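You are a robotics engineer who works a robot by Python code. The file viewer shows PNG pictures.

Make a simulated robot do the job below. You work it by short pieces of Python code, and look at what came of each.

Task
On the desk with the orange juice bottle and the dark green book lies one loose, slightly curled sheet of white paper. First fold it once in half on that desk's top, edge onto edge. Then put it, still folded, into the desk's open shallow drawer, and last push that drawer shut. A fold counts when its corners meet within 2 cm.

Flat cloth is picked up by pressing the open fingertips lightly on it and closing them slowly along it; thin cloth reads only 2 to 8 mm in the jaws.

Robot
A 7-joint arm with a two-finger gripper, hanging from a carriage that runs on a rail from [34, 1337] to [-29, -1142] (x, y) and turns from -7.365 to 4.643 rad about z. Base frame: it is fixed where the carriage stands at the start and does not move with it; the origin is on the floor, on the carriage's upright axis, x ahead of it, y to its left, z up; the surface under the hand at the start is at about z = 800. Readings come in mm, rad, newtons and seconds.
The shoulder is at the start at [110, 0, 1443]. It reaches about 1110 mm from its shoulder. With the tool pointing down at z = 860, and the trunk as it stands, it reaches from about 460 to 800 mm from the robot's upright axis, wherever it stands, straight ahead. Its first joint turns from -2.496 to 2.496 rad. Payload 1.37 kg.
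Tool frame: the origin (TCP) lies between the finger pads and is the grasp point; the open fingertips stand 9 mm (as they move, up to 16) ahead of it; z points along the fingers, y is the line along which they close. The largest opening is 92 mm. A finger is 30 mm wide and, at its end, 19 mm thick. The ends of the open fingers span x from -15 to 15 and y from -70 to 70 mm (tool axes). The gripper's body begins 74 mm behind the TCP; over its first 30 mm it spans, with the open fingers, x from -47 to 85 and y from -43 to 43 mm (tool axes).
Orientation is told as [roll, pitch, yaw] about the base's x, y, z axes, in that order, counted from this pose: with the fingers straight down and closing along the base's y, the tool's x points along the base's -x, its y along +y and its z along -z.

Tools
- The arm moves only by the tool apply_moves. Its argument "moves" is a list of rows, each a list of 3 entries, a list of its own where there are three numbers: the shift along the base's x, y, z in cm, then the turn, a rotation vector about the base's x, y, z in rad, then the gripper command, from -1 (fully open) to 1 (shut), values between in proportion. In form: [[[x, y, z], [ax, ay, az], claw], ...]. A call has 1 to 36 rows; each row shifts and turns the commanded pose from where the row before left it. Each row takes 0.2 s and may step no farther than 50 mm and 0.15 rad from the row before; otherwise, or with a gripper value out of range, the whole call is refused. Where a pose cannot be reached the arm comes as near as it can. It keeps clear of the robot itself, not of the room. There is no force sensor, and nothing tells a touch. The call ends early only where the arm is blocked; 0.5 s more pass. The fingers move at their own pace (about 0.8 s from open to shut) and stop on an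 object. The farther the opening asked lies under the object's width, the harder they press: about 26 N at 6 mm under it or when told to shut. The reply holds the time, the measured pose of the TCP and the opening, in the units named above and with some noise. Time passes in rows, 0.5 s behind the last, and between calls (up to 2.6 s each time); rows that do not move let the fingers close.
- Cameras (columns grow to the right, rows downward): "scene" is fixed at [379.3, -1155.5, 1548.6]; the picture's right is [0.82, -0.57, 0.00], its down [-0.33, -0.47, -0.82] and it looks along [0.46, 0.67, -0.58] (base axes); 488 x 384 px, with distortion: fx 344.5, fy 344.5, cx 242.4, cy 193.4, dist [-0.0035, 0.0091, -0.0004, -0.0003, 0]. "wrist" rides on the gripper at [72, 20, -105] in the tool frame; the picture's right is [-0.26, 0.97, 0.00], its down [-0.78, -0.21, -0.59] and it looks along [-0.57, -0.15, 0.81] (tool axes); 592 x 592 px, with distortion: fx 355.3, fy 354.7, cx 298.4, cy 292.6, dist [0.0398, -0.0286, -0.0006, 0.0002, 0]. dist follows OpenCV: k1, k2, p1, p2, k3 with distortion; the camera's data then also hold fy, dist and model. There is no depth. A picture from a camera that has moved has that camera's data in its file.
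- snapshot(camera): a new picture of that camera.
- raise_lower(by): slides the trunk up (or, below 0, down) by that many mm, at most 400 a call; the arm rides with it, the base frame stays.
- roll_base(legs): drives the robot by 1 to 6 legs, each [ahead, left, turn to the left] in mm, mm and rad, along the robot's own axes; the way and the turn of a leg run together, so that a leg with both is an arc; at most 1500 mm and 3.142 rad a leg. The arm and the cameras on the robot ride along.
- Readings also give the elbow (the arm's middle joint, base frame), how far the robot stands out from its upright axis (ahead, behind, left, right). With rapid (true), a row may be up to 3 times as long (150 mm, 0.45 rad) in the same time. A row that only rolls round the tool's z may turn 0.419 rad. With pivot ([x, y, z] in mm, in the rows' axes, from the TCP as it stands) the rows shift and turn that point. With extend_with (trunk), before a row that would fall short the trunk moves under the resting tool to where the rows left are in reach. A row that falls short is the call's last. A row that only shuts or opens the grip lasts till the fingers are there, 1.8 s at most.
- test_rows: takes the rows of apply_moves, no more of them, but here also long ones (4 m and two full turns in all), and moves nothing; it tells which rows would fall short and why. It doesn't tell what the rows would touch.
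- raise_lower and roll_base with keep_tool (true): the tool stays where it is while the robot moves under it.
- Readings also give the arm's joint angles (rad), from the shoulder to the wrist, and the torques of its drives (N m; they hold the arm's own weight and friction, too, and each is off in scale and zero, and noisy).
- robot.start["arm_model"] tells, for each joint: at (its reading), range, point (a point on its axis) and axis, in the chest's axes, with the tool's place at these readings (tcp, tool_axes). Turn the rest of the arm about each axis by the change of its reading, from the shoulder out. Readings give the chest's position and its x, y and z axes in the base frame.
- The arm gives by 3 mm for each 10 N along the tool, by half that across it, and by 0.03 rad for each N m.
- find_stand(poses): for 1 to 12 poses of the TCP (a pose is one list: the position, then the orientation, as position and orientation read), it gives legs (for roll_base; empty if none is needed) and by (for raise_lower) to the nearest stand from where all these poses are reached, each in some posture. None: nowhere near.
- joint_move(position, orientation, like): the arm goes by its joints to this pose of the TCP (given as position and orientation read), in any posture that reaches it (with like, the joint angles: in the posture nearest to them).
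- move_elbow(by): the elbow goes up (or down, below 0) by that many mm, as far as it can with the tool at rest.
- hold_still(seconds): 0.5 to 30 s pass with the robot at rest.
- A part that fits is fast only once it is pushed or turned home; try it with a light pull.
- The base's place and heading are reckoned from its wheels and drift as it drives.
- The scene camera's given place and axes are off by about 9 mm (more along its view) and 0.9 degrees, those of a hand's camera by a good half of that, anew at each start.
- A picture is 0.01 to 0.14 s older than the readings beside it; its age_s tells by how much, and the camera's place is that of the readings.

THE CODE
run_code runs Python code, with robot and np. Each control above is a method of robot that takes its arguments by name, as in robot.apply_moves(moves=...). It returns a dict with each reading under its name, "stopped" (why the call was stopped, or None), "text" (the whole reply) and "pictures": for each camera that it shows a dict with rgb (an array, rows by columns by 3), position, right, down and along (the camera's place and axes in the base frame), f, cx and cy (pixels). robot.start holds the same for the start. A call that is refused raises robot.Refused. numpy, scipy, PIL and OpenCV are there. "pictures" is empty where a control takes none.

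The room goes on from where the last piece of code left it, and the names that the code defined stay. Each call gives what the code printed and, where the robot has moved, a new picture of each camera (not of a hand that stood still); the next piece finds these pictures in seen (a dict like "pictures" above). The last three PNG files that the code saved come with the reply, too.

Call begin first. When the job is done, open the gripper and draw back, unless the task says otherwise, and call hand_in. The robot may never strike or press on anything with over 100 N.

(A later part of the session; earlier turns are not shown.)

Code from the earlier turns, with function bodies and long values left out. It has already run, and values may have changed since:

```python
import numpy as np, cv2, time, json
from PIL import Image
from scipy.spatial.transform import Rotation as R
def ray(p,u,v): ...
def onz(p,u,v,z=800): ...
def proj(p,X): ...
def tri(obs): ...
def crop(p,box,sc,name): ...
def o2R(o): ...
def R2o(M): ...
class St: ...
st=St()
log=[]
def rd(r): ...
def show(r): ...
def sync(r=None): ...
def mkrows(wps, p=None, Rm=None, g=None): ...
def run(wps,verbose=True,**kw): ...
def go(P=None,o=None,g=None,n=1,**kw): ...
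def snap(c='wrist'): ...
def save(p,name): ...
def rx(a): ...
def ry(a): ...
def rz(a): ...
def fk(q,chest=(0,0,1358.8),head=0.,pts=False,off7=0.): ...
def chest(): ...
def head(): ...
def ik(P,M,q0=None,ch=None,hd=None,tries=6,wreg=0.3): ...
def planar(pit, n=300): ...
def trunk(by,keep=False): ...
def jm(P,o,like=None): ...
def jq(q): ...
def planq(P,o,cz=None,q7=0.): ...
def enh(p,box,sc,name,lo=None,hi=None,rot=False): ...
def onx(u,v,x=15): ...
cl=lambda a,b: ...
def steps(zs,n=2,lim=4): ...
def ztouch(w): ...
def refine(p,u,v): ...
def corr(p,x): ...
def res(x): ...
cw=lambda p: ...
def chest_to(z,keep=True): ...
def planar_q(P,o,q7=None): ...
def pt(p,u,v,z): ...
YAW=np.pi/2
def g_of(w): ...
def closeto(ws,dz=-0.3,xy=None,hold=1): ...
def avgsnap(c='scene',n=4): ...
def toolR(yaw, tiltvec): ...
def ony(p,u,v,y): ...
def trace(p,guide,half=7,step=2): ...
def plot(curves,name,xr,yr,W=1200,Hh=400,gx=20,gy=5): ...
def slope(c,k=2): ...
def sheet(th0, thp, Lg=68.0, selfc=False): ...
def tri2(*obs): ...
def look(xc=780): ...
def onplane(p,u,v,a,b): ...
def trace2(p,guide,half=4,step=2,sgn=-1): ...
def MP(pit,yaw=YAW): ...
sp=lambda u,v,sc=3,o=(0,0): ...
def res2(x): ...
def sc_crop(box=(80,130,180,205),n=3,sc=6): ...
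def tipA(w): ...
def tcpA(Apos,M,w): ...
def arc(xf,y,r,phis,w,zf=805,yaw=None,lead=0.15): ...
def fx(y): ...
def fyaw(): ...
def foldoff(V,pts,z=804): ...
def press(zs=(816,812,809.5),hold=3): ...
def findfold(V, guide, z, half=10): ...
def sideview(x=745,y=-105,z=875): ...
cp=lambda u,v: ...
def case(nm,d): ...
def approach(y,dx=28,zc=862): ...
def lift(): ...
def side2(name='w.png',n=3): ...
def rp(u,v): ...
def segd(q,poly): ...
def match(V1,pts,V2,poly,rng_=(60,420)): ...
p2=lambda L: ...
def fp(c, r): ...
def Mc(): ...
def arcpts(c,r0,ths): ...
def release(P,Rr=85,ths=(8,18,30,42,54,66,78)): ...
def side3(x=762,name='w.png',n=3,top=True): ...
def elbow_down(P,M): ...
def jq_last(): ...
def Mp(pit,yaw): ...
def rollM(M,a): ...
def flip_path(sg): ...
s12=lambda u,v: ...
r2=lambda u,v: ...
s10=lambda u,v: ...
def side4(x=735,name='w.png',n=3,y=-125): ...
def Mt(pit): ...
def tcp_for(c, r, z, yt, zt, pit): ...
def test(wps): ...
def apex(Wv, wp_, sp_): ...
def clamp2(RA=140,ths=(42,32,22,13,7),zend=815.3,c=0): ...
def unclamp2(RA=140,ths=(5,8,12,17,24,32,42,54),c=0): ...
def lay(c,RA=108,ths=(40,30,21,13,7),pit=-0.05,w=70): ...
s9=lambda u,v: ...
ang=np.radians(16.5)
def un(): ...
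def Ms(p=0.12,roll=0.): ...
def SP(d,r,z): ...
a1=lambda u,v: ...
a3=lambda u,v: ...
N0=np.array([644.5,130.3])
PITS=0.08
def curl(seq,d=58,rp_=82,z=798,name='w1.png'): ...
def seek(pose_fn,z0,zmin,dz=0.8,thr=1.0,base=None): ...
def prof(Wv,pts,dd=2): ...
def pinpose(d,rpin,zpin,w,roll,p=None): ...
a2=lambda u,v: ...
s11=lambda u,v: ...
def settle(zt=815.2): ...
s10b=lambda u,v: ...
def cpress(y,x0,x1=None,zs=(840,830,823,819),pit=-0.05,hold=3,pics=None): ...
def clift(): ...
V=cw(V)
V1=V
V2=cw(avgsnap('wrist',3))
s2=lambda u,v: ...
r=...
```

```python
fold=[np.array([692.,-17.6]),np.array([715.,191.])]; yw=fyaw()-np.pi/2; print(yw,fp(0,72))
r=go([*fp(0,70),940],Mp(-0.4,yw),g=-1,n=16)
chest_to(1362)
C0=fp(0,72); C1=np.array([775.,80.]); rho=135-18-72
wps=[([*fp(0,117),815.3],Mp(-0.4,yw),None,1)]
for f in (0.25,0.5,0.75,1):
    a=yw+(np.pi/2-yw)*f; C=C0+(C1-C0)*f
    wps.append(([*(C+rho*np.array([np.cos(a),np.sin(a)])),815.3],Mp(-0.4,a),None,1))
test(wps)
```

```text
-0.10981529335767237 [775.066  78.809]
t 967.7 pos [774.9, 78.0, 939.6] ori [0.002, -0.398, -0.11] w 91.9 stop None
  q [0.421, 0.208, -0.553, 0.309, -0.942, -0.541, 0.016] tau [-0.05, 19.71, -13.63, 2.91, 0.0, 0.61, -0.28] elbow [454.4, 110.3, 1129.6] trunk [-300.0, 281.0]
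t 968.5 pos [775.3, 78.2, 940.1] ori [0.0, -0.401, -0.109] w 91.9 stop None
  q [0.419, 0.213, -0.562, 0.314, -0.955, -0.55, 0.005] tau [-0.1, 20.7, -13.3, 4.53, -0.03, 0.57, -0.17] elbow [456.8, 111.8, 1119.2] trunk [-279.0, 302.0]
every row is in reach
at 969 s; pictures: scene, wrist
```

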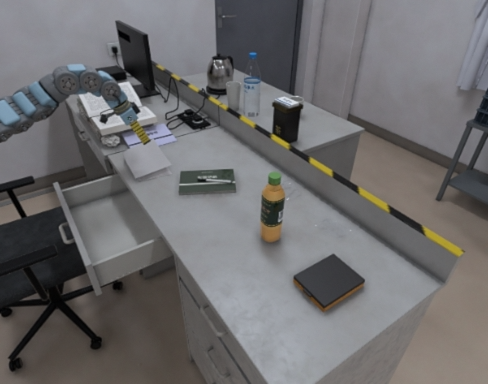

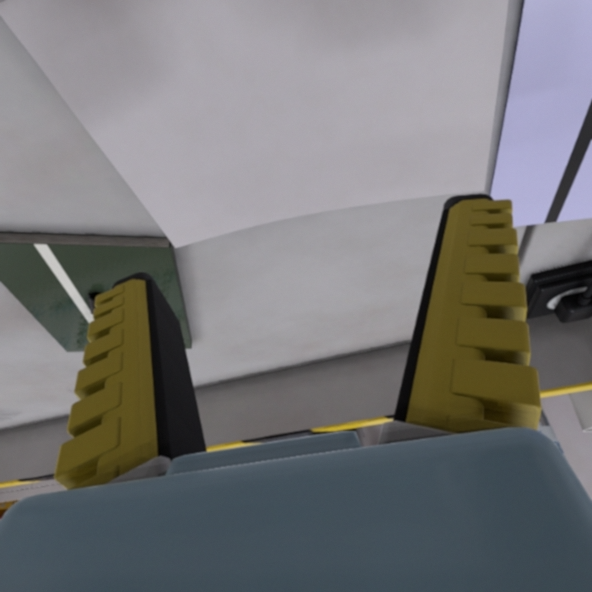

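```python
r=clamp2(135,ths=(36,26,18,12,7)); settle()
Image.fromarray(sc_crop(box=(90,110,210,210),n=3,sc=7)).save('s.png')
```

```text
t 972.9 pos [821.5, 70.8, 816.9] ori [0.0, -0.398, -0.108] w 91.9 stop None
  q [0.457, 0.278, -0.405, 0.159, -0.621, -0.415, 0.288] tau [0.31, 23.01, -11.78, 7.09, -0.31, 0.57, -0.19] elbow [498.2, 47.7, 1074.2] trunk [-279.0, 302.0]
settled [821.5, 72.3, 814.1] 813.6 22.82
at 974 s; pictures: scene, wrist, s.png
```

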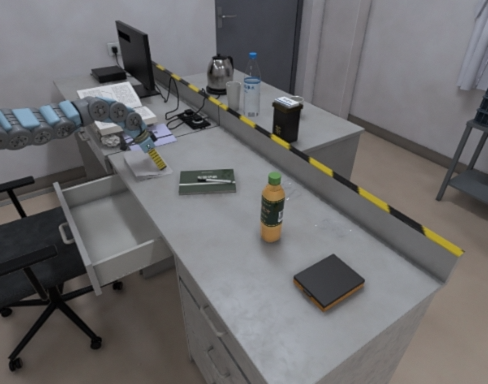

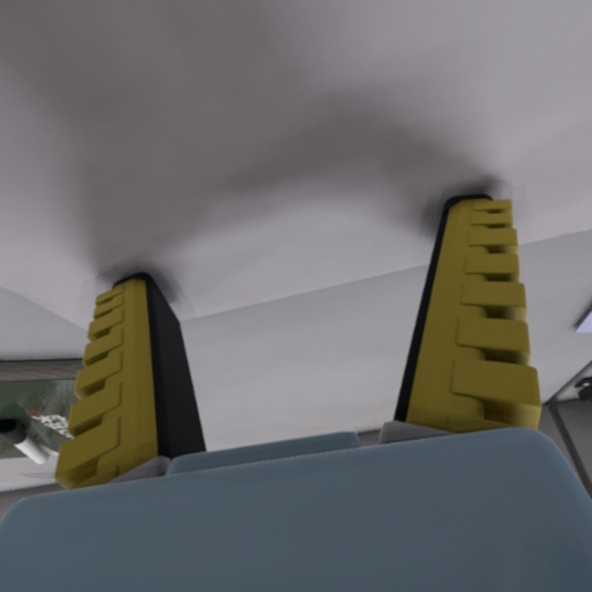

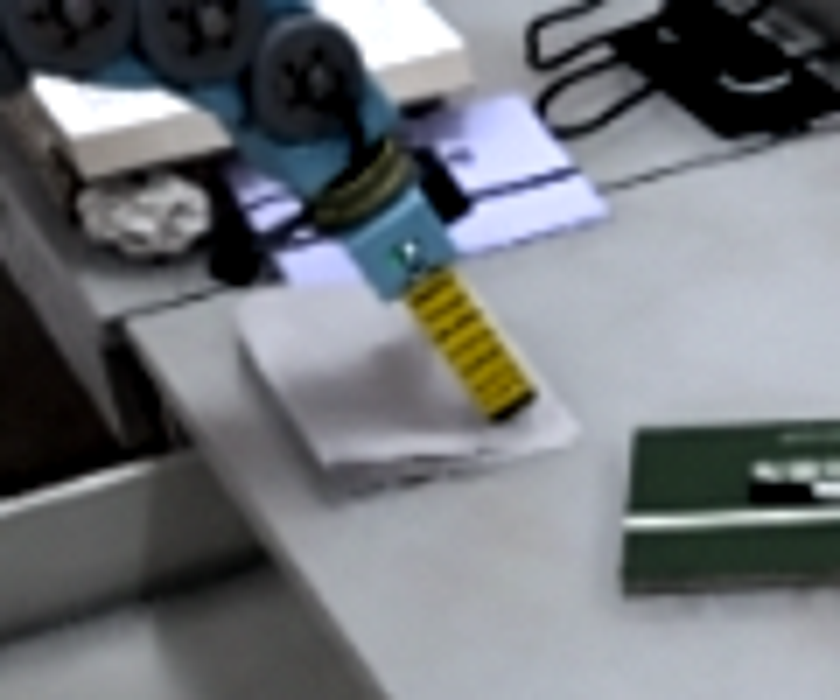

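```python
ims=[]
def rot_stage(a,C,z,n=8,rho=rho):
    a0=R2o(Mp(0.4,curyaw[0])@np.linalg.inv(o2R([0,0,curyaw[0]]))@st.R)[2] if False else curyaw[0]
    Cs=st.p[:2]-rho*np.array([np.cos(a0),np.sin(a0)])
    wp=[]
    for i in range(1,n+1):
        f=i/n; aa=a0+(a-a0)*f; CC=Cs+(C-Cs)*f
        wp.append(([*(CC+rho*np.array([np.cos(aa),np.sin(aa)])),z],Mp(-0.4,aa),None,1))
    r=run(wp,verbose=False); curyaw[0]=a
    print(round(a,2),r['position'],r['orientation'],r['joint torques'])
    return r
curyaw=[yw]
for f in (0.25,0.5):
    rot_stage(yw+(np.pi/2-yw)*f,C0+(C1-C0)*f,814.0); settle()
    ims.append(np.hstack([cv2.resize(snap('wrist')['rgb'],(500,500)),sc_crop(box=(90,110,210,210),n=1,sc=5)]))
Image.fromarray(np.vstack(ims)).save('s.png')
```

```text
0.31 [818.0, 90.9, 816.0] [-0.001, -0.403, 0.313] [0.23, 19.12, -12.71, 6.72, 0.02, 0.65, -0.24]
settled [818.0, 90.9, 816.0] 814.0 19.12
0.73 [810.1, 108.7, 815.3] [0.007, -0.403, 0.726] [0.0, 21.49, -9.83, 7.15, 0.14, 0.38, -0.07]
settled [810.1, 108.7, 815.3] 814.0 21.49
at 978 s; pictures: scene, wrist, s.png
```

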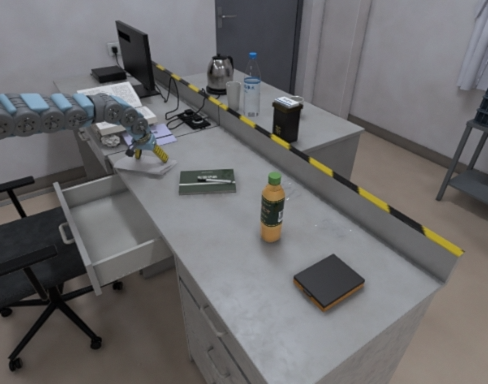

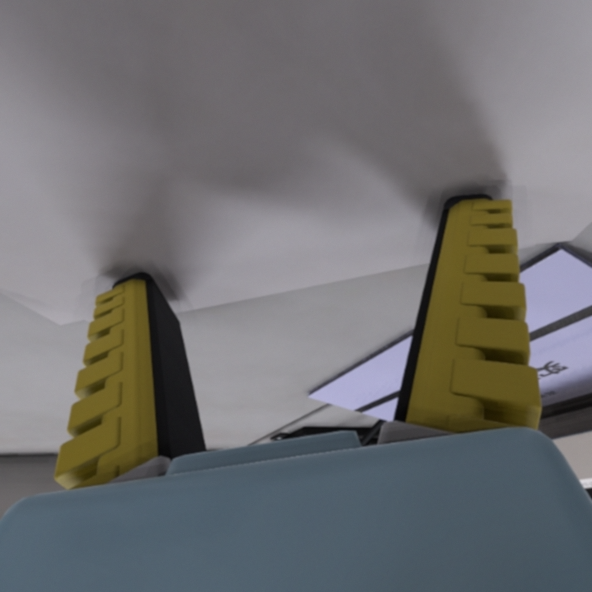

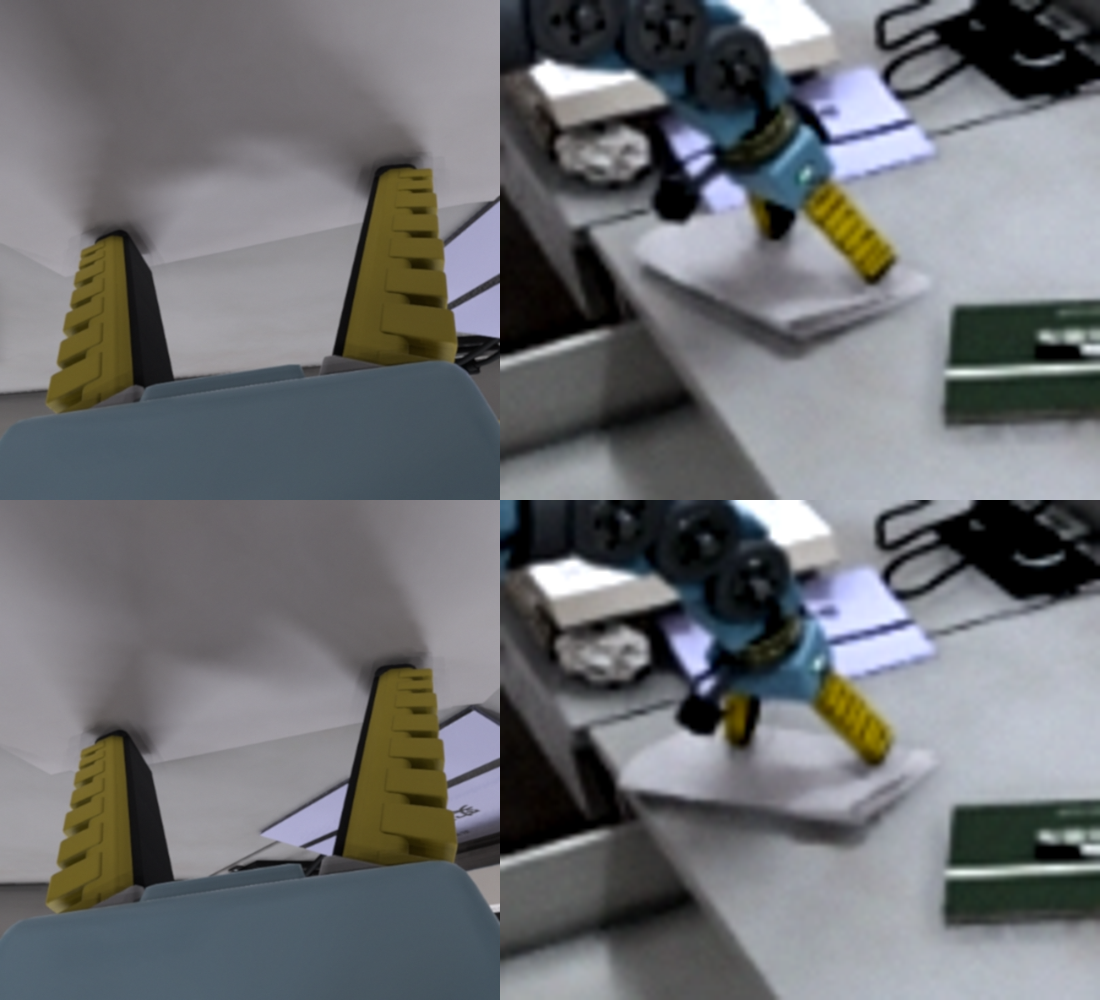

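```python
ims=[]
for f in (0.75,1.0):
    rot_stage(yw+(np.pi/2-yw)*f,C0+(C1-C0)*f,814.0); settle()
    ims.append(np.hstack([cv2.resize(snap('wrist')['rgb'],(500,500)),sc_crop(box=(90,110,210,210),n=1,sc=5)]))
Image.fromarray(np.vstack(ims)).save('s.png')
```

```text
1.15 [794.3, 119.8, 814.5] [0.001, -0.403, 1.156] [0.93, 24.75, -7.76, 7.01, 0.43, 0.24, -0.24]
settled [794.3, 119.8, 814.5] 814.0 24.75
1.57 [776.2, 124.3, 814.3] [0.001, -0.404, 1.571] [-0.45, 28.1, -4.22, 6.49, 0.53, -0.01, -0.13]
settled [776.2, 124.3, 814.3] 814.0 28.1
at 982 s; pictures: scene, wrist, s.png
```

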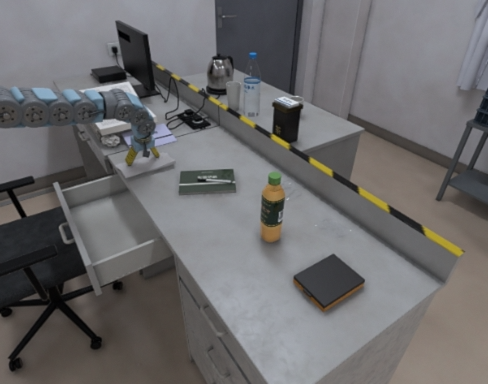

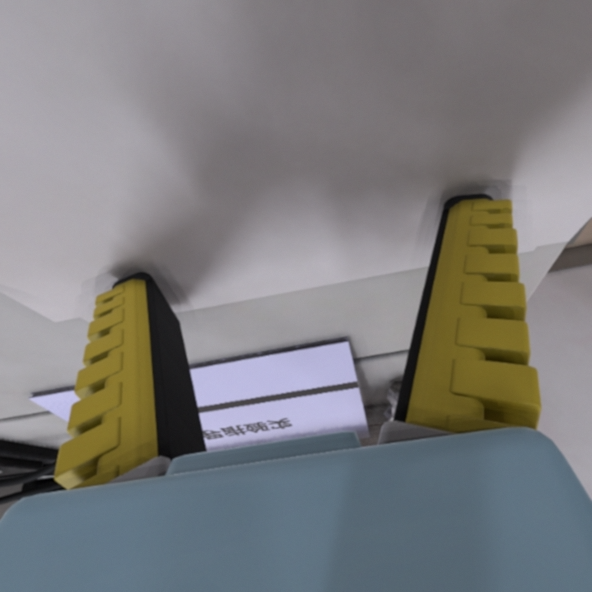

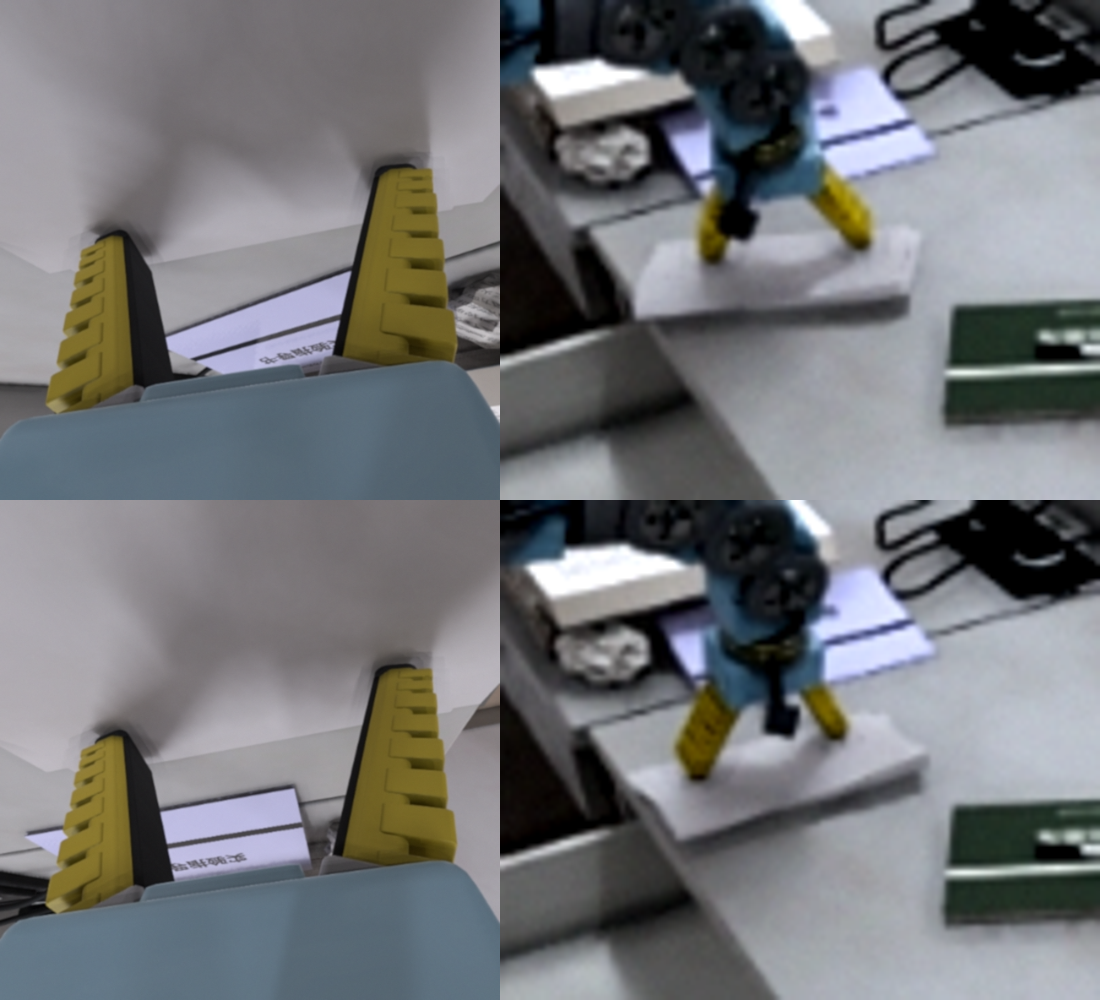

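```python
yw=np.pi/2
r=unclamp2(115,ths=(5,8,12,17,24,32,42,54))
Image.fromarray(sc_crop(box=(90,110,210,210),n=3,sc=7)).save('s.png')
r=go([740,70,985],n=6)
W1=cw(avgsnap('wrist',2)); Image.fromarray(W1['rgb']).resize((1184,1184),Image.BICUBIC).save('w.png')
for i in (351,352,353,384,385): print(log[i]['position'],log[i]['orientation'],log[i]['joint angles'],log[i]['chest position'])
```

```text
t 989.5 pos [776.0, 76.1, 901.0] ori [0.0, -0.4, 1.572] w 91.9 stop None
  q [0.574, 0.387, -0.347, 0.112, 0.143, -0.553, -1.484] tau [0.42, 24.58, -7.68, 6.37, 0.72, -0.06, -0.16] elbow [552.2, -54.8, 1160.3] trunk [-279.0, 302.0]
t 991.2 pos [740.7, 69.6, 985.2] ori [-0.002, -0.4, 1.572] w 91.9 stop None
  q [0.955, 0.407, -0.593, 0.103, 0.068, -0.588, -1.36] tau [0.42, 17.17, -9.49, 6.81, 0.66, 0.3, -0.25] elbow [519.1, -79.5, 1212.4] trunk [-279.0, 302.0]
[737.6, 101.0, 984.3] [0.0, -0.397, -1.572] [-0.813, 0.646, 0.377, -0.185, -0.689, -0.412, 1.948] [1.4, 0.3, 1375.0]
[609.0, 80.8, 814.9] [0.011, 1.455, -2.841] [0.372, -0.052, -0.124, 0.295, 1.852, -0.222, 0.819] [1.7, 0.6, 1461.4]
[594.2, 141.9, 848.9] [0.017, 1.45, -2.836] [0.211, -0.087, -0.187, 0.349, 1.742, -0.171, 0.881] [1.8, 0.6, 1461.4]
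[603.9, 72.1, 958.7] [0.015, 1.45, -2.836] [0.054, -0.108, -0.019, 0.487, 1.084, -0.133, 2.007] [1.9, 0.6, 1461.9]
[771.1, 42.5, 815.8] [0.002, -0.397, -1.333] [0.084, 0.372, -0.206, 0.052, -0.585, -0.469, 1.738] [-0.1, 0.7, 1403.2]
at 991 s; pictures: scene, wrist, s.png, w.png
```

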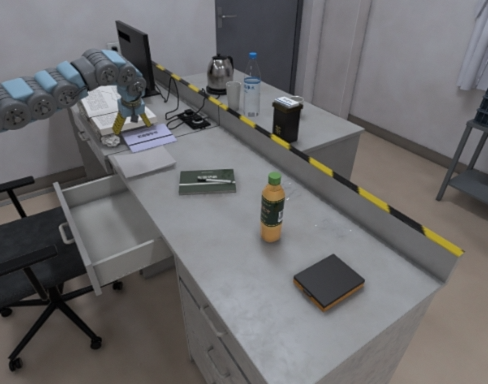

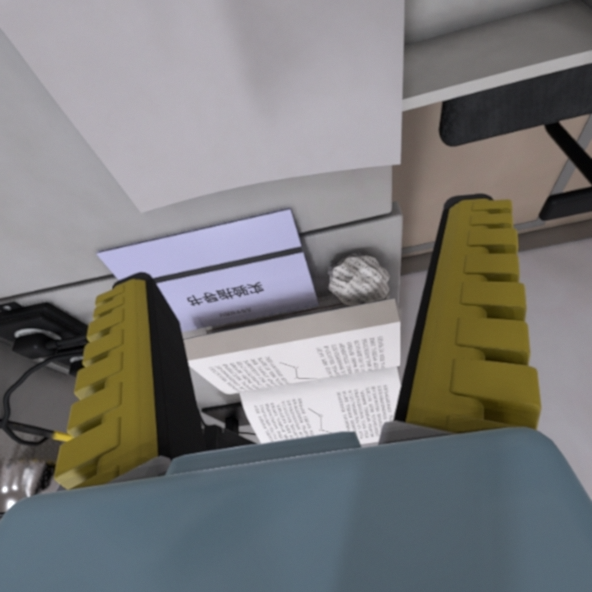

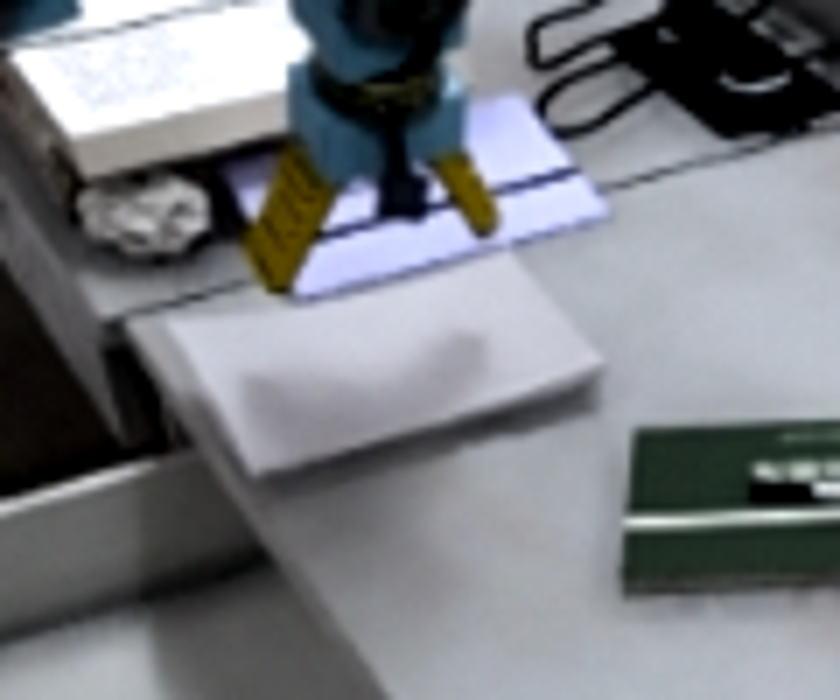

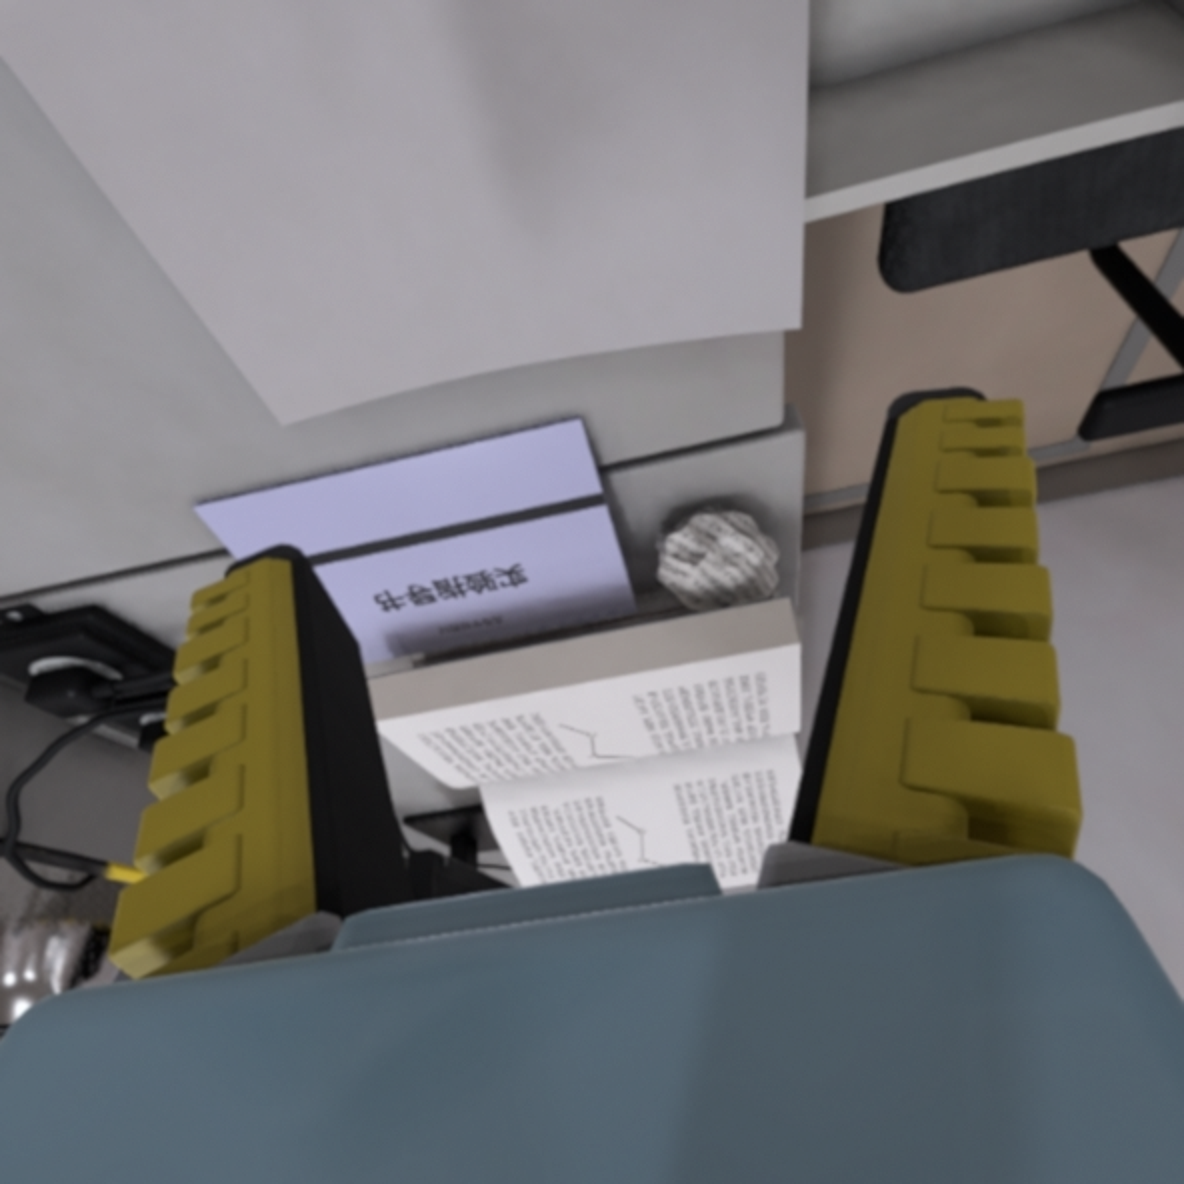

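```python
SG=1  # +1: wings toward +y ; -1: wings toward -y
def un(): return np.array([np.cos(ang),np.sin(ang),0]),SG*np.array([-np.sin(ang),np.cos(ang),0])
def Ms(p=0.12,roll=0.):
    u,n=un(); z=np.cos(p)*u+np.array([0,0,-np.sin(p)]); y=-SG*n; x=np.cross(y,z)
    return np.stack([x,y,z],1)@R.from_rotvec([0,0,-SG*roll]).as_matrix()
def pinpose(d,rpin,zpin,w,roll,p=None):
    M=Ms(PITS if p is None else p,roll); loc=np.array([-15,-SG*(w/2+6),12])
    return SP(d,rpin,zpin)-M@loc,M
print(N0,ang); ang=0.0
trunk(1461-chest()[2])
q,e=ik(np.array([600.,60,960]),Ms(0.12),q0=[0.054,-0.108,-0.019,0.487,1.084,-0.133,2.007],tries=1,wreg=0.02); print(q.round(2),e)
q2,e=ik(np.array([600.,60,830]),Ms(0.12),q0=[0.372,-0.052,-0.124,0.295,1.852,-0.222,0.819],tries=1,wreg=0.02); print(q2.round(2),e)
q3,e=ik(np.array([720.,50,820]),Ms(0.08,0.2),q0=q2,tries=1,wreg=0.02); print(q3.round(2),e)
print(robot.start['arm_model'])
```

```text
[644.5 130.3] 0.2879793265790644
t 992.8 pos [740.8, 69.3, 1081.1] ori [0.0, -0.4, 1.572] w 91.9 stop None
  q [0.956, 0.412, -0.593, 0.096, 0.087, -0.581, -1.358] tau [0.36, 17.32, -8.9, 6.35, 0.72, 0.25, -0.12] elbow [519.8, -83.5, 1318.3] trunk [-376.0, 205.0]
[ 0.01 -0.12 -0.24  0.49  0.69 -0.07  2.  ] 0.0001852177811054455
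[ 0.46 -0.1  -0.24  0.32  1.96 -0.17  0.54] 0.00037553084396696045
[ 0.63  0.03 -0.26  0.15  2.32 -0.21 -0.12] 0.00020842329691452918
{'at': [0.14224, 0.43965, -0.26965, 0.17733, -0.14573, -0.68609, 0.31416], 'range': [[-2.46091, 2.46091], [-0.41888, 0.64577], [-0.62832, 0.62832], [-0.29671, 0.64577], [-2.86234, 2.86234], [-0.68068, 0.68068], [-3.00197, 3.00197]], 'point': [[110.0, 0.0, 85.0], [190.7, -11.6, -105.2], [321.6, -12.0, -138.5], [570.0, 86.3, -125.7], [627.3, 104.9, -93.7], [783.1, 155.5, -131.4], [783.1, 155.5, -191.4]], 'axis': [[0.0, 0.0, -1.0], [-0.4253, -2.9697, 0.0], [-0.4936, 0.0707, -1.9368], [1.4821, -3.6799, -0.512], [0.8402, 0.2732, 0.4685], [0.9273, -2.8531, 0.0007], [0.0001, -0.0002, -1.0]], 'slides': [False, False, False, False, False, False, False], 'tcp': [783.1, 155.5, -344.4], 'tool_axes': [[-1.0, -0.0001, -0.0001], [-0.0001, 1.0, -0.0002], [0.0001, -0.0002, -1.0]]}
at 993 s; pictures: scene, wrist
```

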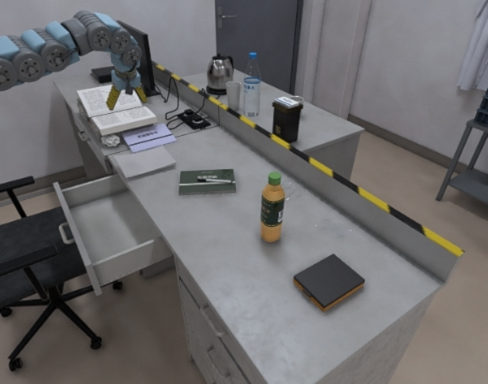

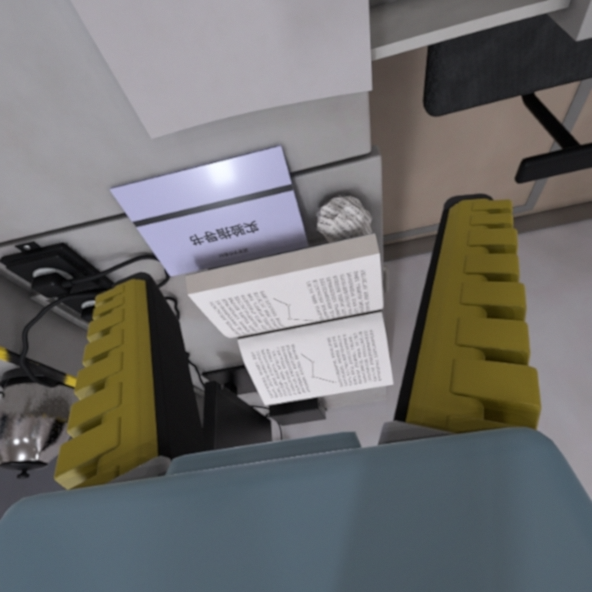

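```python
q,e=ik(np.array([590.,60,925]),Ms(0.12),q0=[0.3,-0.1,-0.2,0.4,1.7,-0.14,0.9],tries=1,wreg=0.02); print(q.round(2),e)
r=jm([590,60,925],Ms(0.12),q)
r=go([595,70,850],n=5)
WA=cw(avgsnap('wrist',3)); enh(WA,(100,100,592,480),2.4,'w.png',50,190)
```

```text
[ 0.13 -0.13 -0.25  0.45  1.34 -0.08  1.3 ] 2.5047464225231906e-06
t 999.7 pos [590.1, 60.0, 925.6] ori [0.006, 1.449, -3.133] w 91.9 stop None
  q [0.171, -0.136, -0.279, 0.452, 1.29, -0.103, 1.279] tau [-0.57, 8.58, -6.27, 7.18, 0.31, -0.51, -0.31] elbow [124.7, 114.5, 999.4] trunk [-376.0, 205.0]
t 1001.2 pos [593.7, 68.4, 850.2] ori [0.007, 1.452, -3.132] w 91.9 stop None
  q [0.538, -0.131, -0.298, 0.347, 1.66, -0.192, 0.691] tau [-0.64, 4.65, -10.97, 4.62, 0.55, -1.6, -0.32] elbow [154.4, 140.9, 988.7] trunk [-376.0, 205.0]
at 1001 s; pictures: scene, wrist, w.png
```

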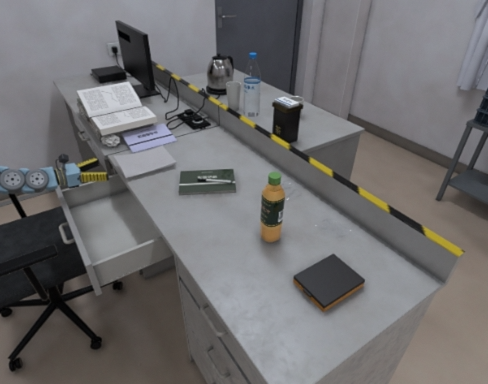

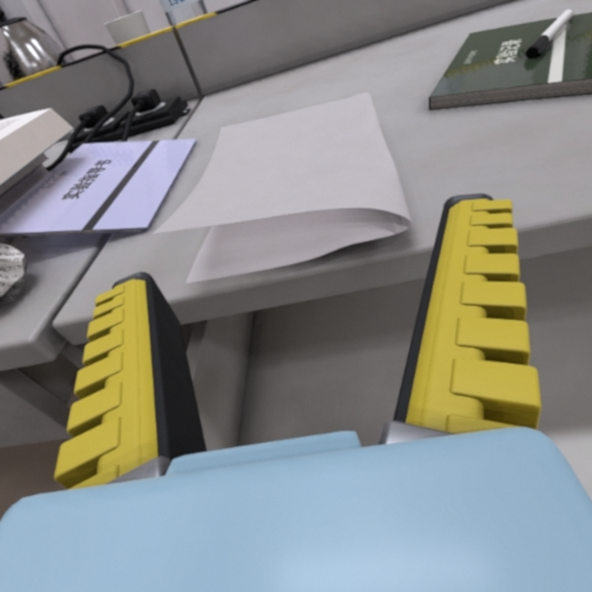

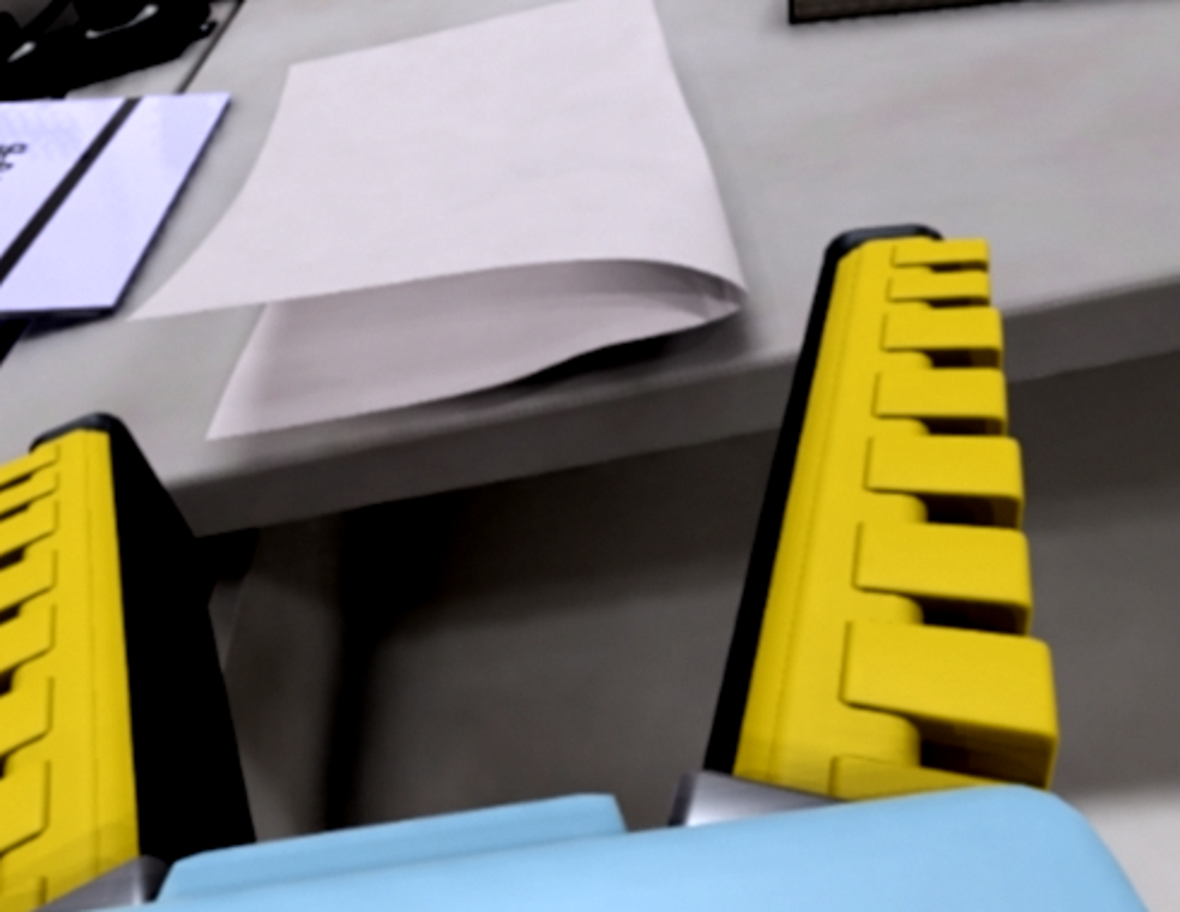

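```python
r=go([595,25,830],n=5)
WB=cw(avgsnap('wrist',3)); enh(WB,(20,60,512,440),2.4,'w.png',50,190)
enh(WA,(100,60,460,300),3.2,'w1.png',50,190)
```

```text
t 1002.5 pos [593.6, 24.1, 829.1] ori [0.006, 1.449, -3.136] w 91.9 stop None
  q [0.616, -0.112, -0.23, 0.332, 1.709, -0.209, 0.749] tau [-0.54, 5.35, -10.62, 7.43, 0.43, -1.19, -0.14] elbow [162.4, 105.2, 970.2] trunk [-376.0, 205.0]
at 1003 s; pictures: scene, wrist, w.png, w1.png
```

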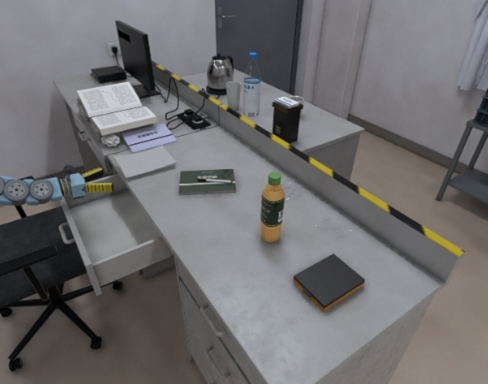

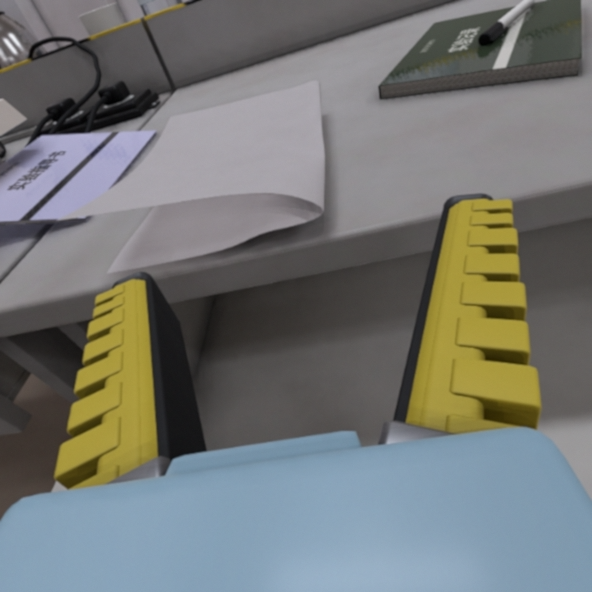

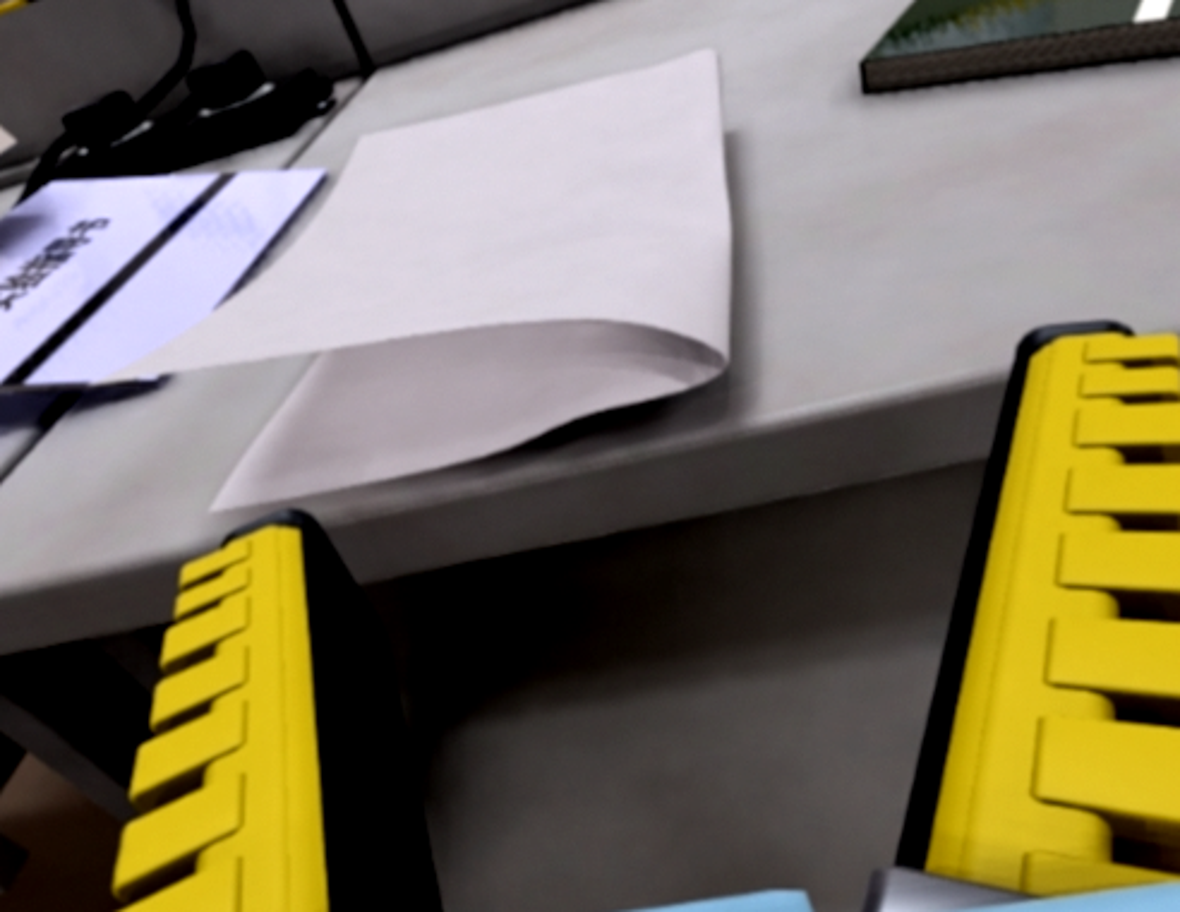

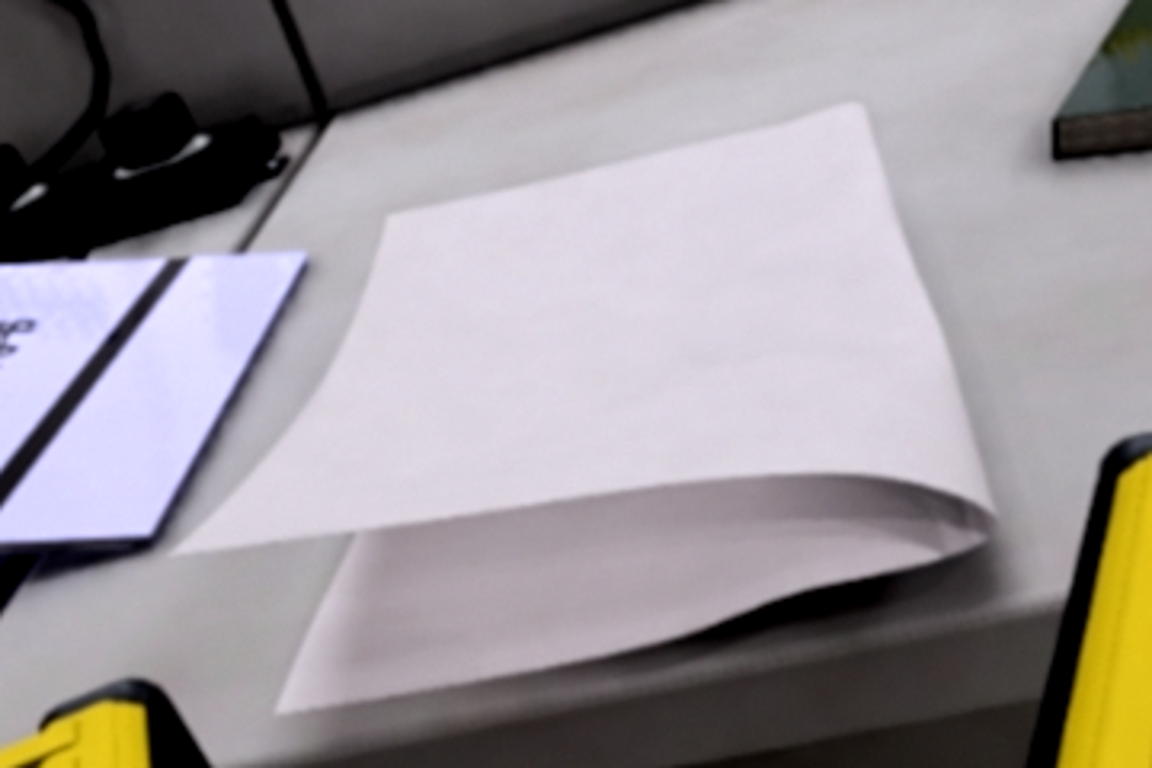

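```python
sa=lambda u,v:sp(u,v,3.2,(100,60)); sb=lambda u,v:sp(u,v,2.4,(20,60))
T={}
for nm,a,b in [('top',(170,555),(88,383)),('bot',(276,714),(212,510)),('apex',(997,522),(728,362)),('farTop',(386,215),(358,135)),('farApex',(860,103),(714,48))]:
    X,e=tri([(WA,*sa(*a)),(WB,*sb(*b))]); T[nm]=X; print(nm,X.round(1),e)
d=T['farApex']-T['apex']; ang=np.arctan2(d[1],d[0]); N0=T['apex'][:2].copy(); print(ang,N0)
print(prof(WB,[sb(*p) for p in [(88,383),(325,351),(450,330),(550,319),(600,319),(650,327),(700,343),(728,362),(715,377),(685,390),(600,412),(550,432),(500,453),(400,478),(212,510)]],dd=0))
```

```text
top [669.5 151.1 846.5] [0.3, 0.3]
bot [681.9 157.8 799.2] [0.6, 0.6]
apex [664.6  11.3 815.9] [0.1, 0.1]
farTop [877.  143.9 834.9] [0.5, 0.5]
farApex [871.2  -3.4 828.2] [0.6, 0.6]
-0.07079369545247573 [664.556  11.256]
[(144, 845), (86, 839), (57, 838), (35, 835), (24, 832), (14, 828), (5, 822), (0, 816), (4, 813), (11, 811), (32, 810), (45, 807), (59, 804), (87, 803), (140, 804)]
at 1003 s; pictures: none, as the robot has not moved
```

```python
def wv(box=(130,130,540,470),sc=1.5):
    W=snap('wrist'); im=np.clip((W['rgb'][box[1]:box[3],box[0]:box[2]].astype(float)-50)/135,0,1)*255
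    return np.array(Image.fromarray(im.astype(np.uint8)).resize((int(im.shape[1]*sc),int(im.shape[0]*sc)),Image.BICUBIC))
def grid(ims,name='w1.png',nc=2):
    ims=list(ims)
    while len(ims)%nc: ims.append(ims[0]*0)
    Image.fromarray(np.vstack([np.hstack(ims[i:i+nc]) for i in range(0,len(ims),nc)])).save(name)
P_,M_=pinpose(-22,70,806.5,70,0.08); print(P_)
P2,M2=pinpose(66,70,798,34,0.2)
test([(P_,M_,None,1),(pinpose(66,70,803,70,0.08)[0],M_,None,1),(P2,M2,None,1)])
ims=[]
r=run([(P_,M_,g_of(70),6),(None,None,None,2)]); ims.append(wv())
P_,M_=pinpose(-4,70,806.5,70,0.08); r=run([(P_,M_,None,3)]); ims.append(wv())
grid(ims)
```

```text
[634.278  43.809 825.629]
every row is in reach
t 1004.2 pos [636.2, 43.6, 824.7] ori [0.798, 1.459, -2.412] w 70.7 stop None
  q [0.836, -0.099, -0.309, 0.255, 1.763, -0.237, 0.328] tau [-1.02, 4.44, -13.79, 4.04, 0.3, -1.51, -0.22] elbow [213.8, 125.8, 978.5] trunk [-376.0, 205.0]
t 1005.3 pos [651.3, 41.8, 825.6] ori [0.798, 1.459, -2.412] w 70.7 stop None
  q [0.864, -0.087, -0.319, 0.239, 1.768, -0.234, 0.291] tau [-0.77, 5.3, -14.44, 3.99, 0.26, -1.49, -0.17] elbow [226.9, 121.3, 981.7] trunk [-376.0, 205.0]
at 1005 s; pictures: scene, wrist, w1.png
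```

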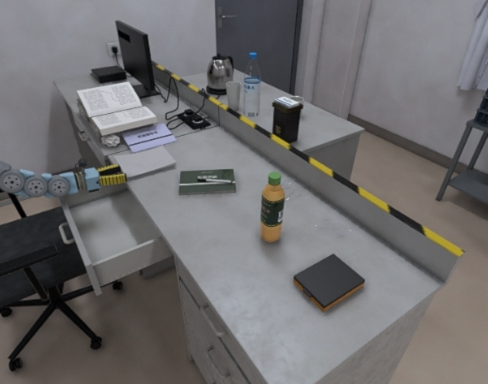

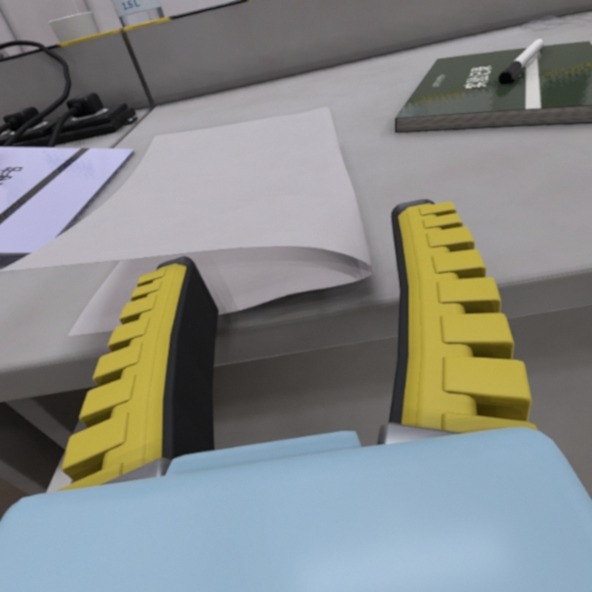

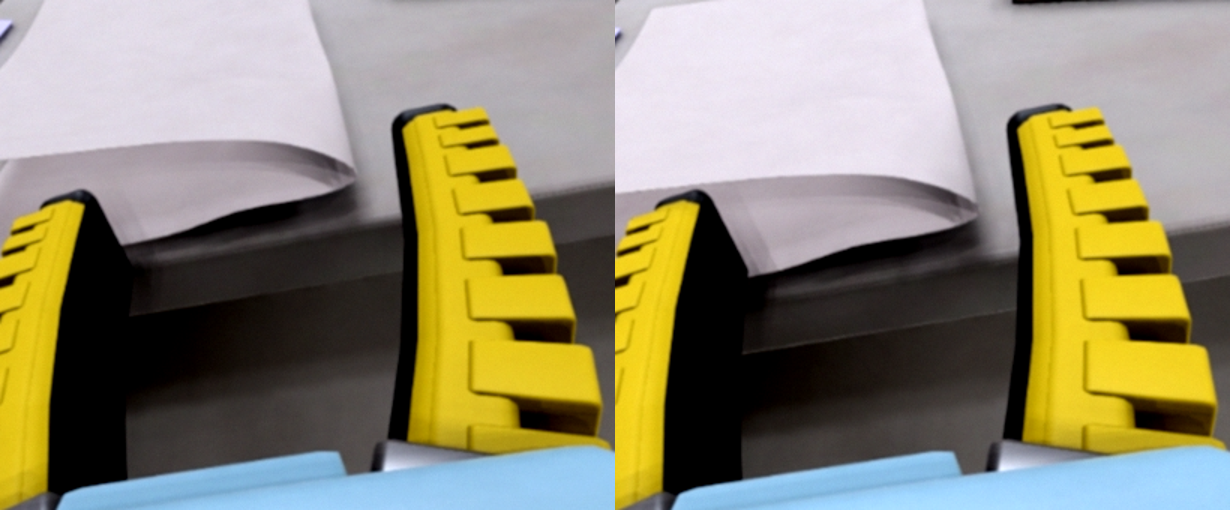

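```python
ims=[]
for d_,z_ in [(8,805),(24,804.5),(45,804),(66,803)]:
    P_,M_=pinpose(d_,70,z_,70,0.08); r=run([(P_,M_,None,4)],verbose=False); print(d_,(np.array(r['position'])-P_).round(1),r['joint torques']); ims.append(wv((80,100,490,440)))
grid(ims)
```

```text
8 [-0.6  0.8  0.8] [-0.56, 5.42, -14.81, 4.37, 0.26, -1.52, -0.13]
24 [0.3 1.2 0.8] [-1.28, 5.38, -14.93, 3.76, 0.18, -1.43, -0.18]
45 [-0.3 -0.8 -0.6] [0.43, 4.61, -17.64, 7.62, 0.19, -1.47, -0.23]
66 [0.5 0.1 1.6] [-1.21, 2.78, -18.46, 1.59, -0.14, -1.5, -0.1]
at 1011 s; pictures: scene, wrist, w1.png
```

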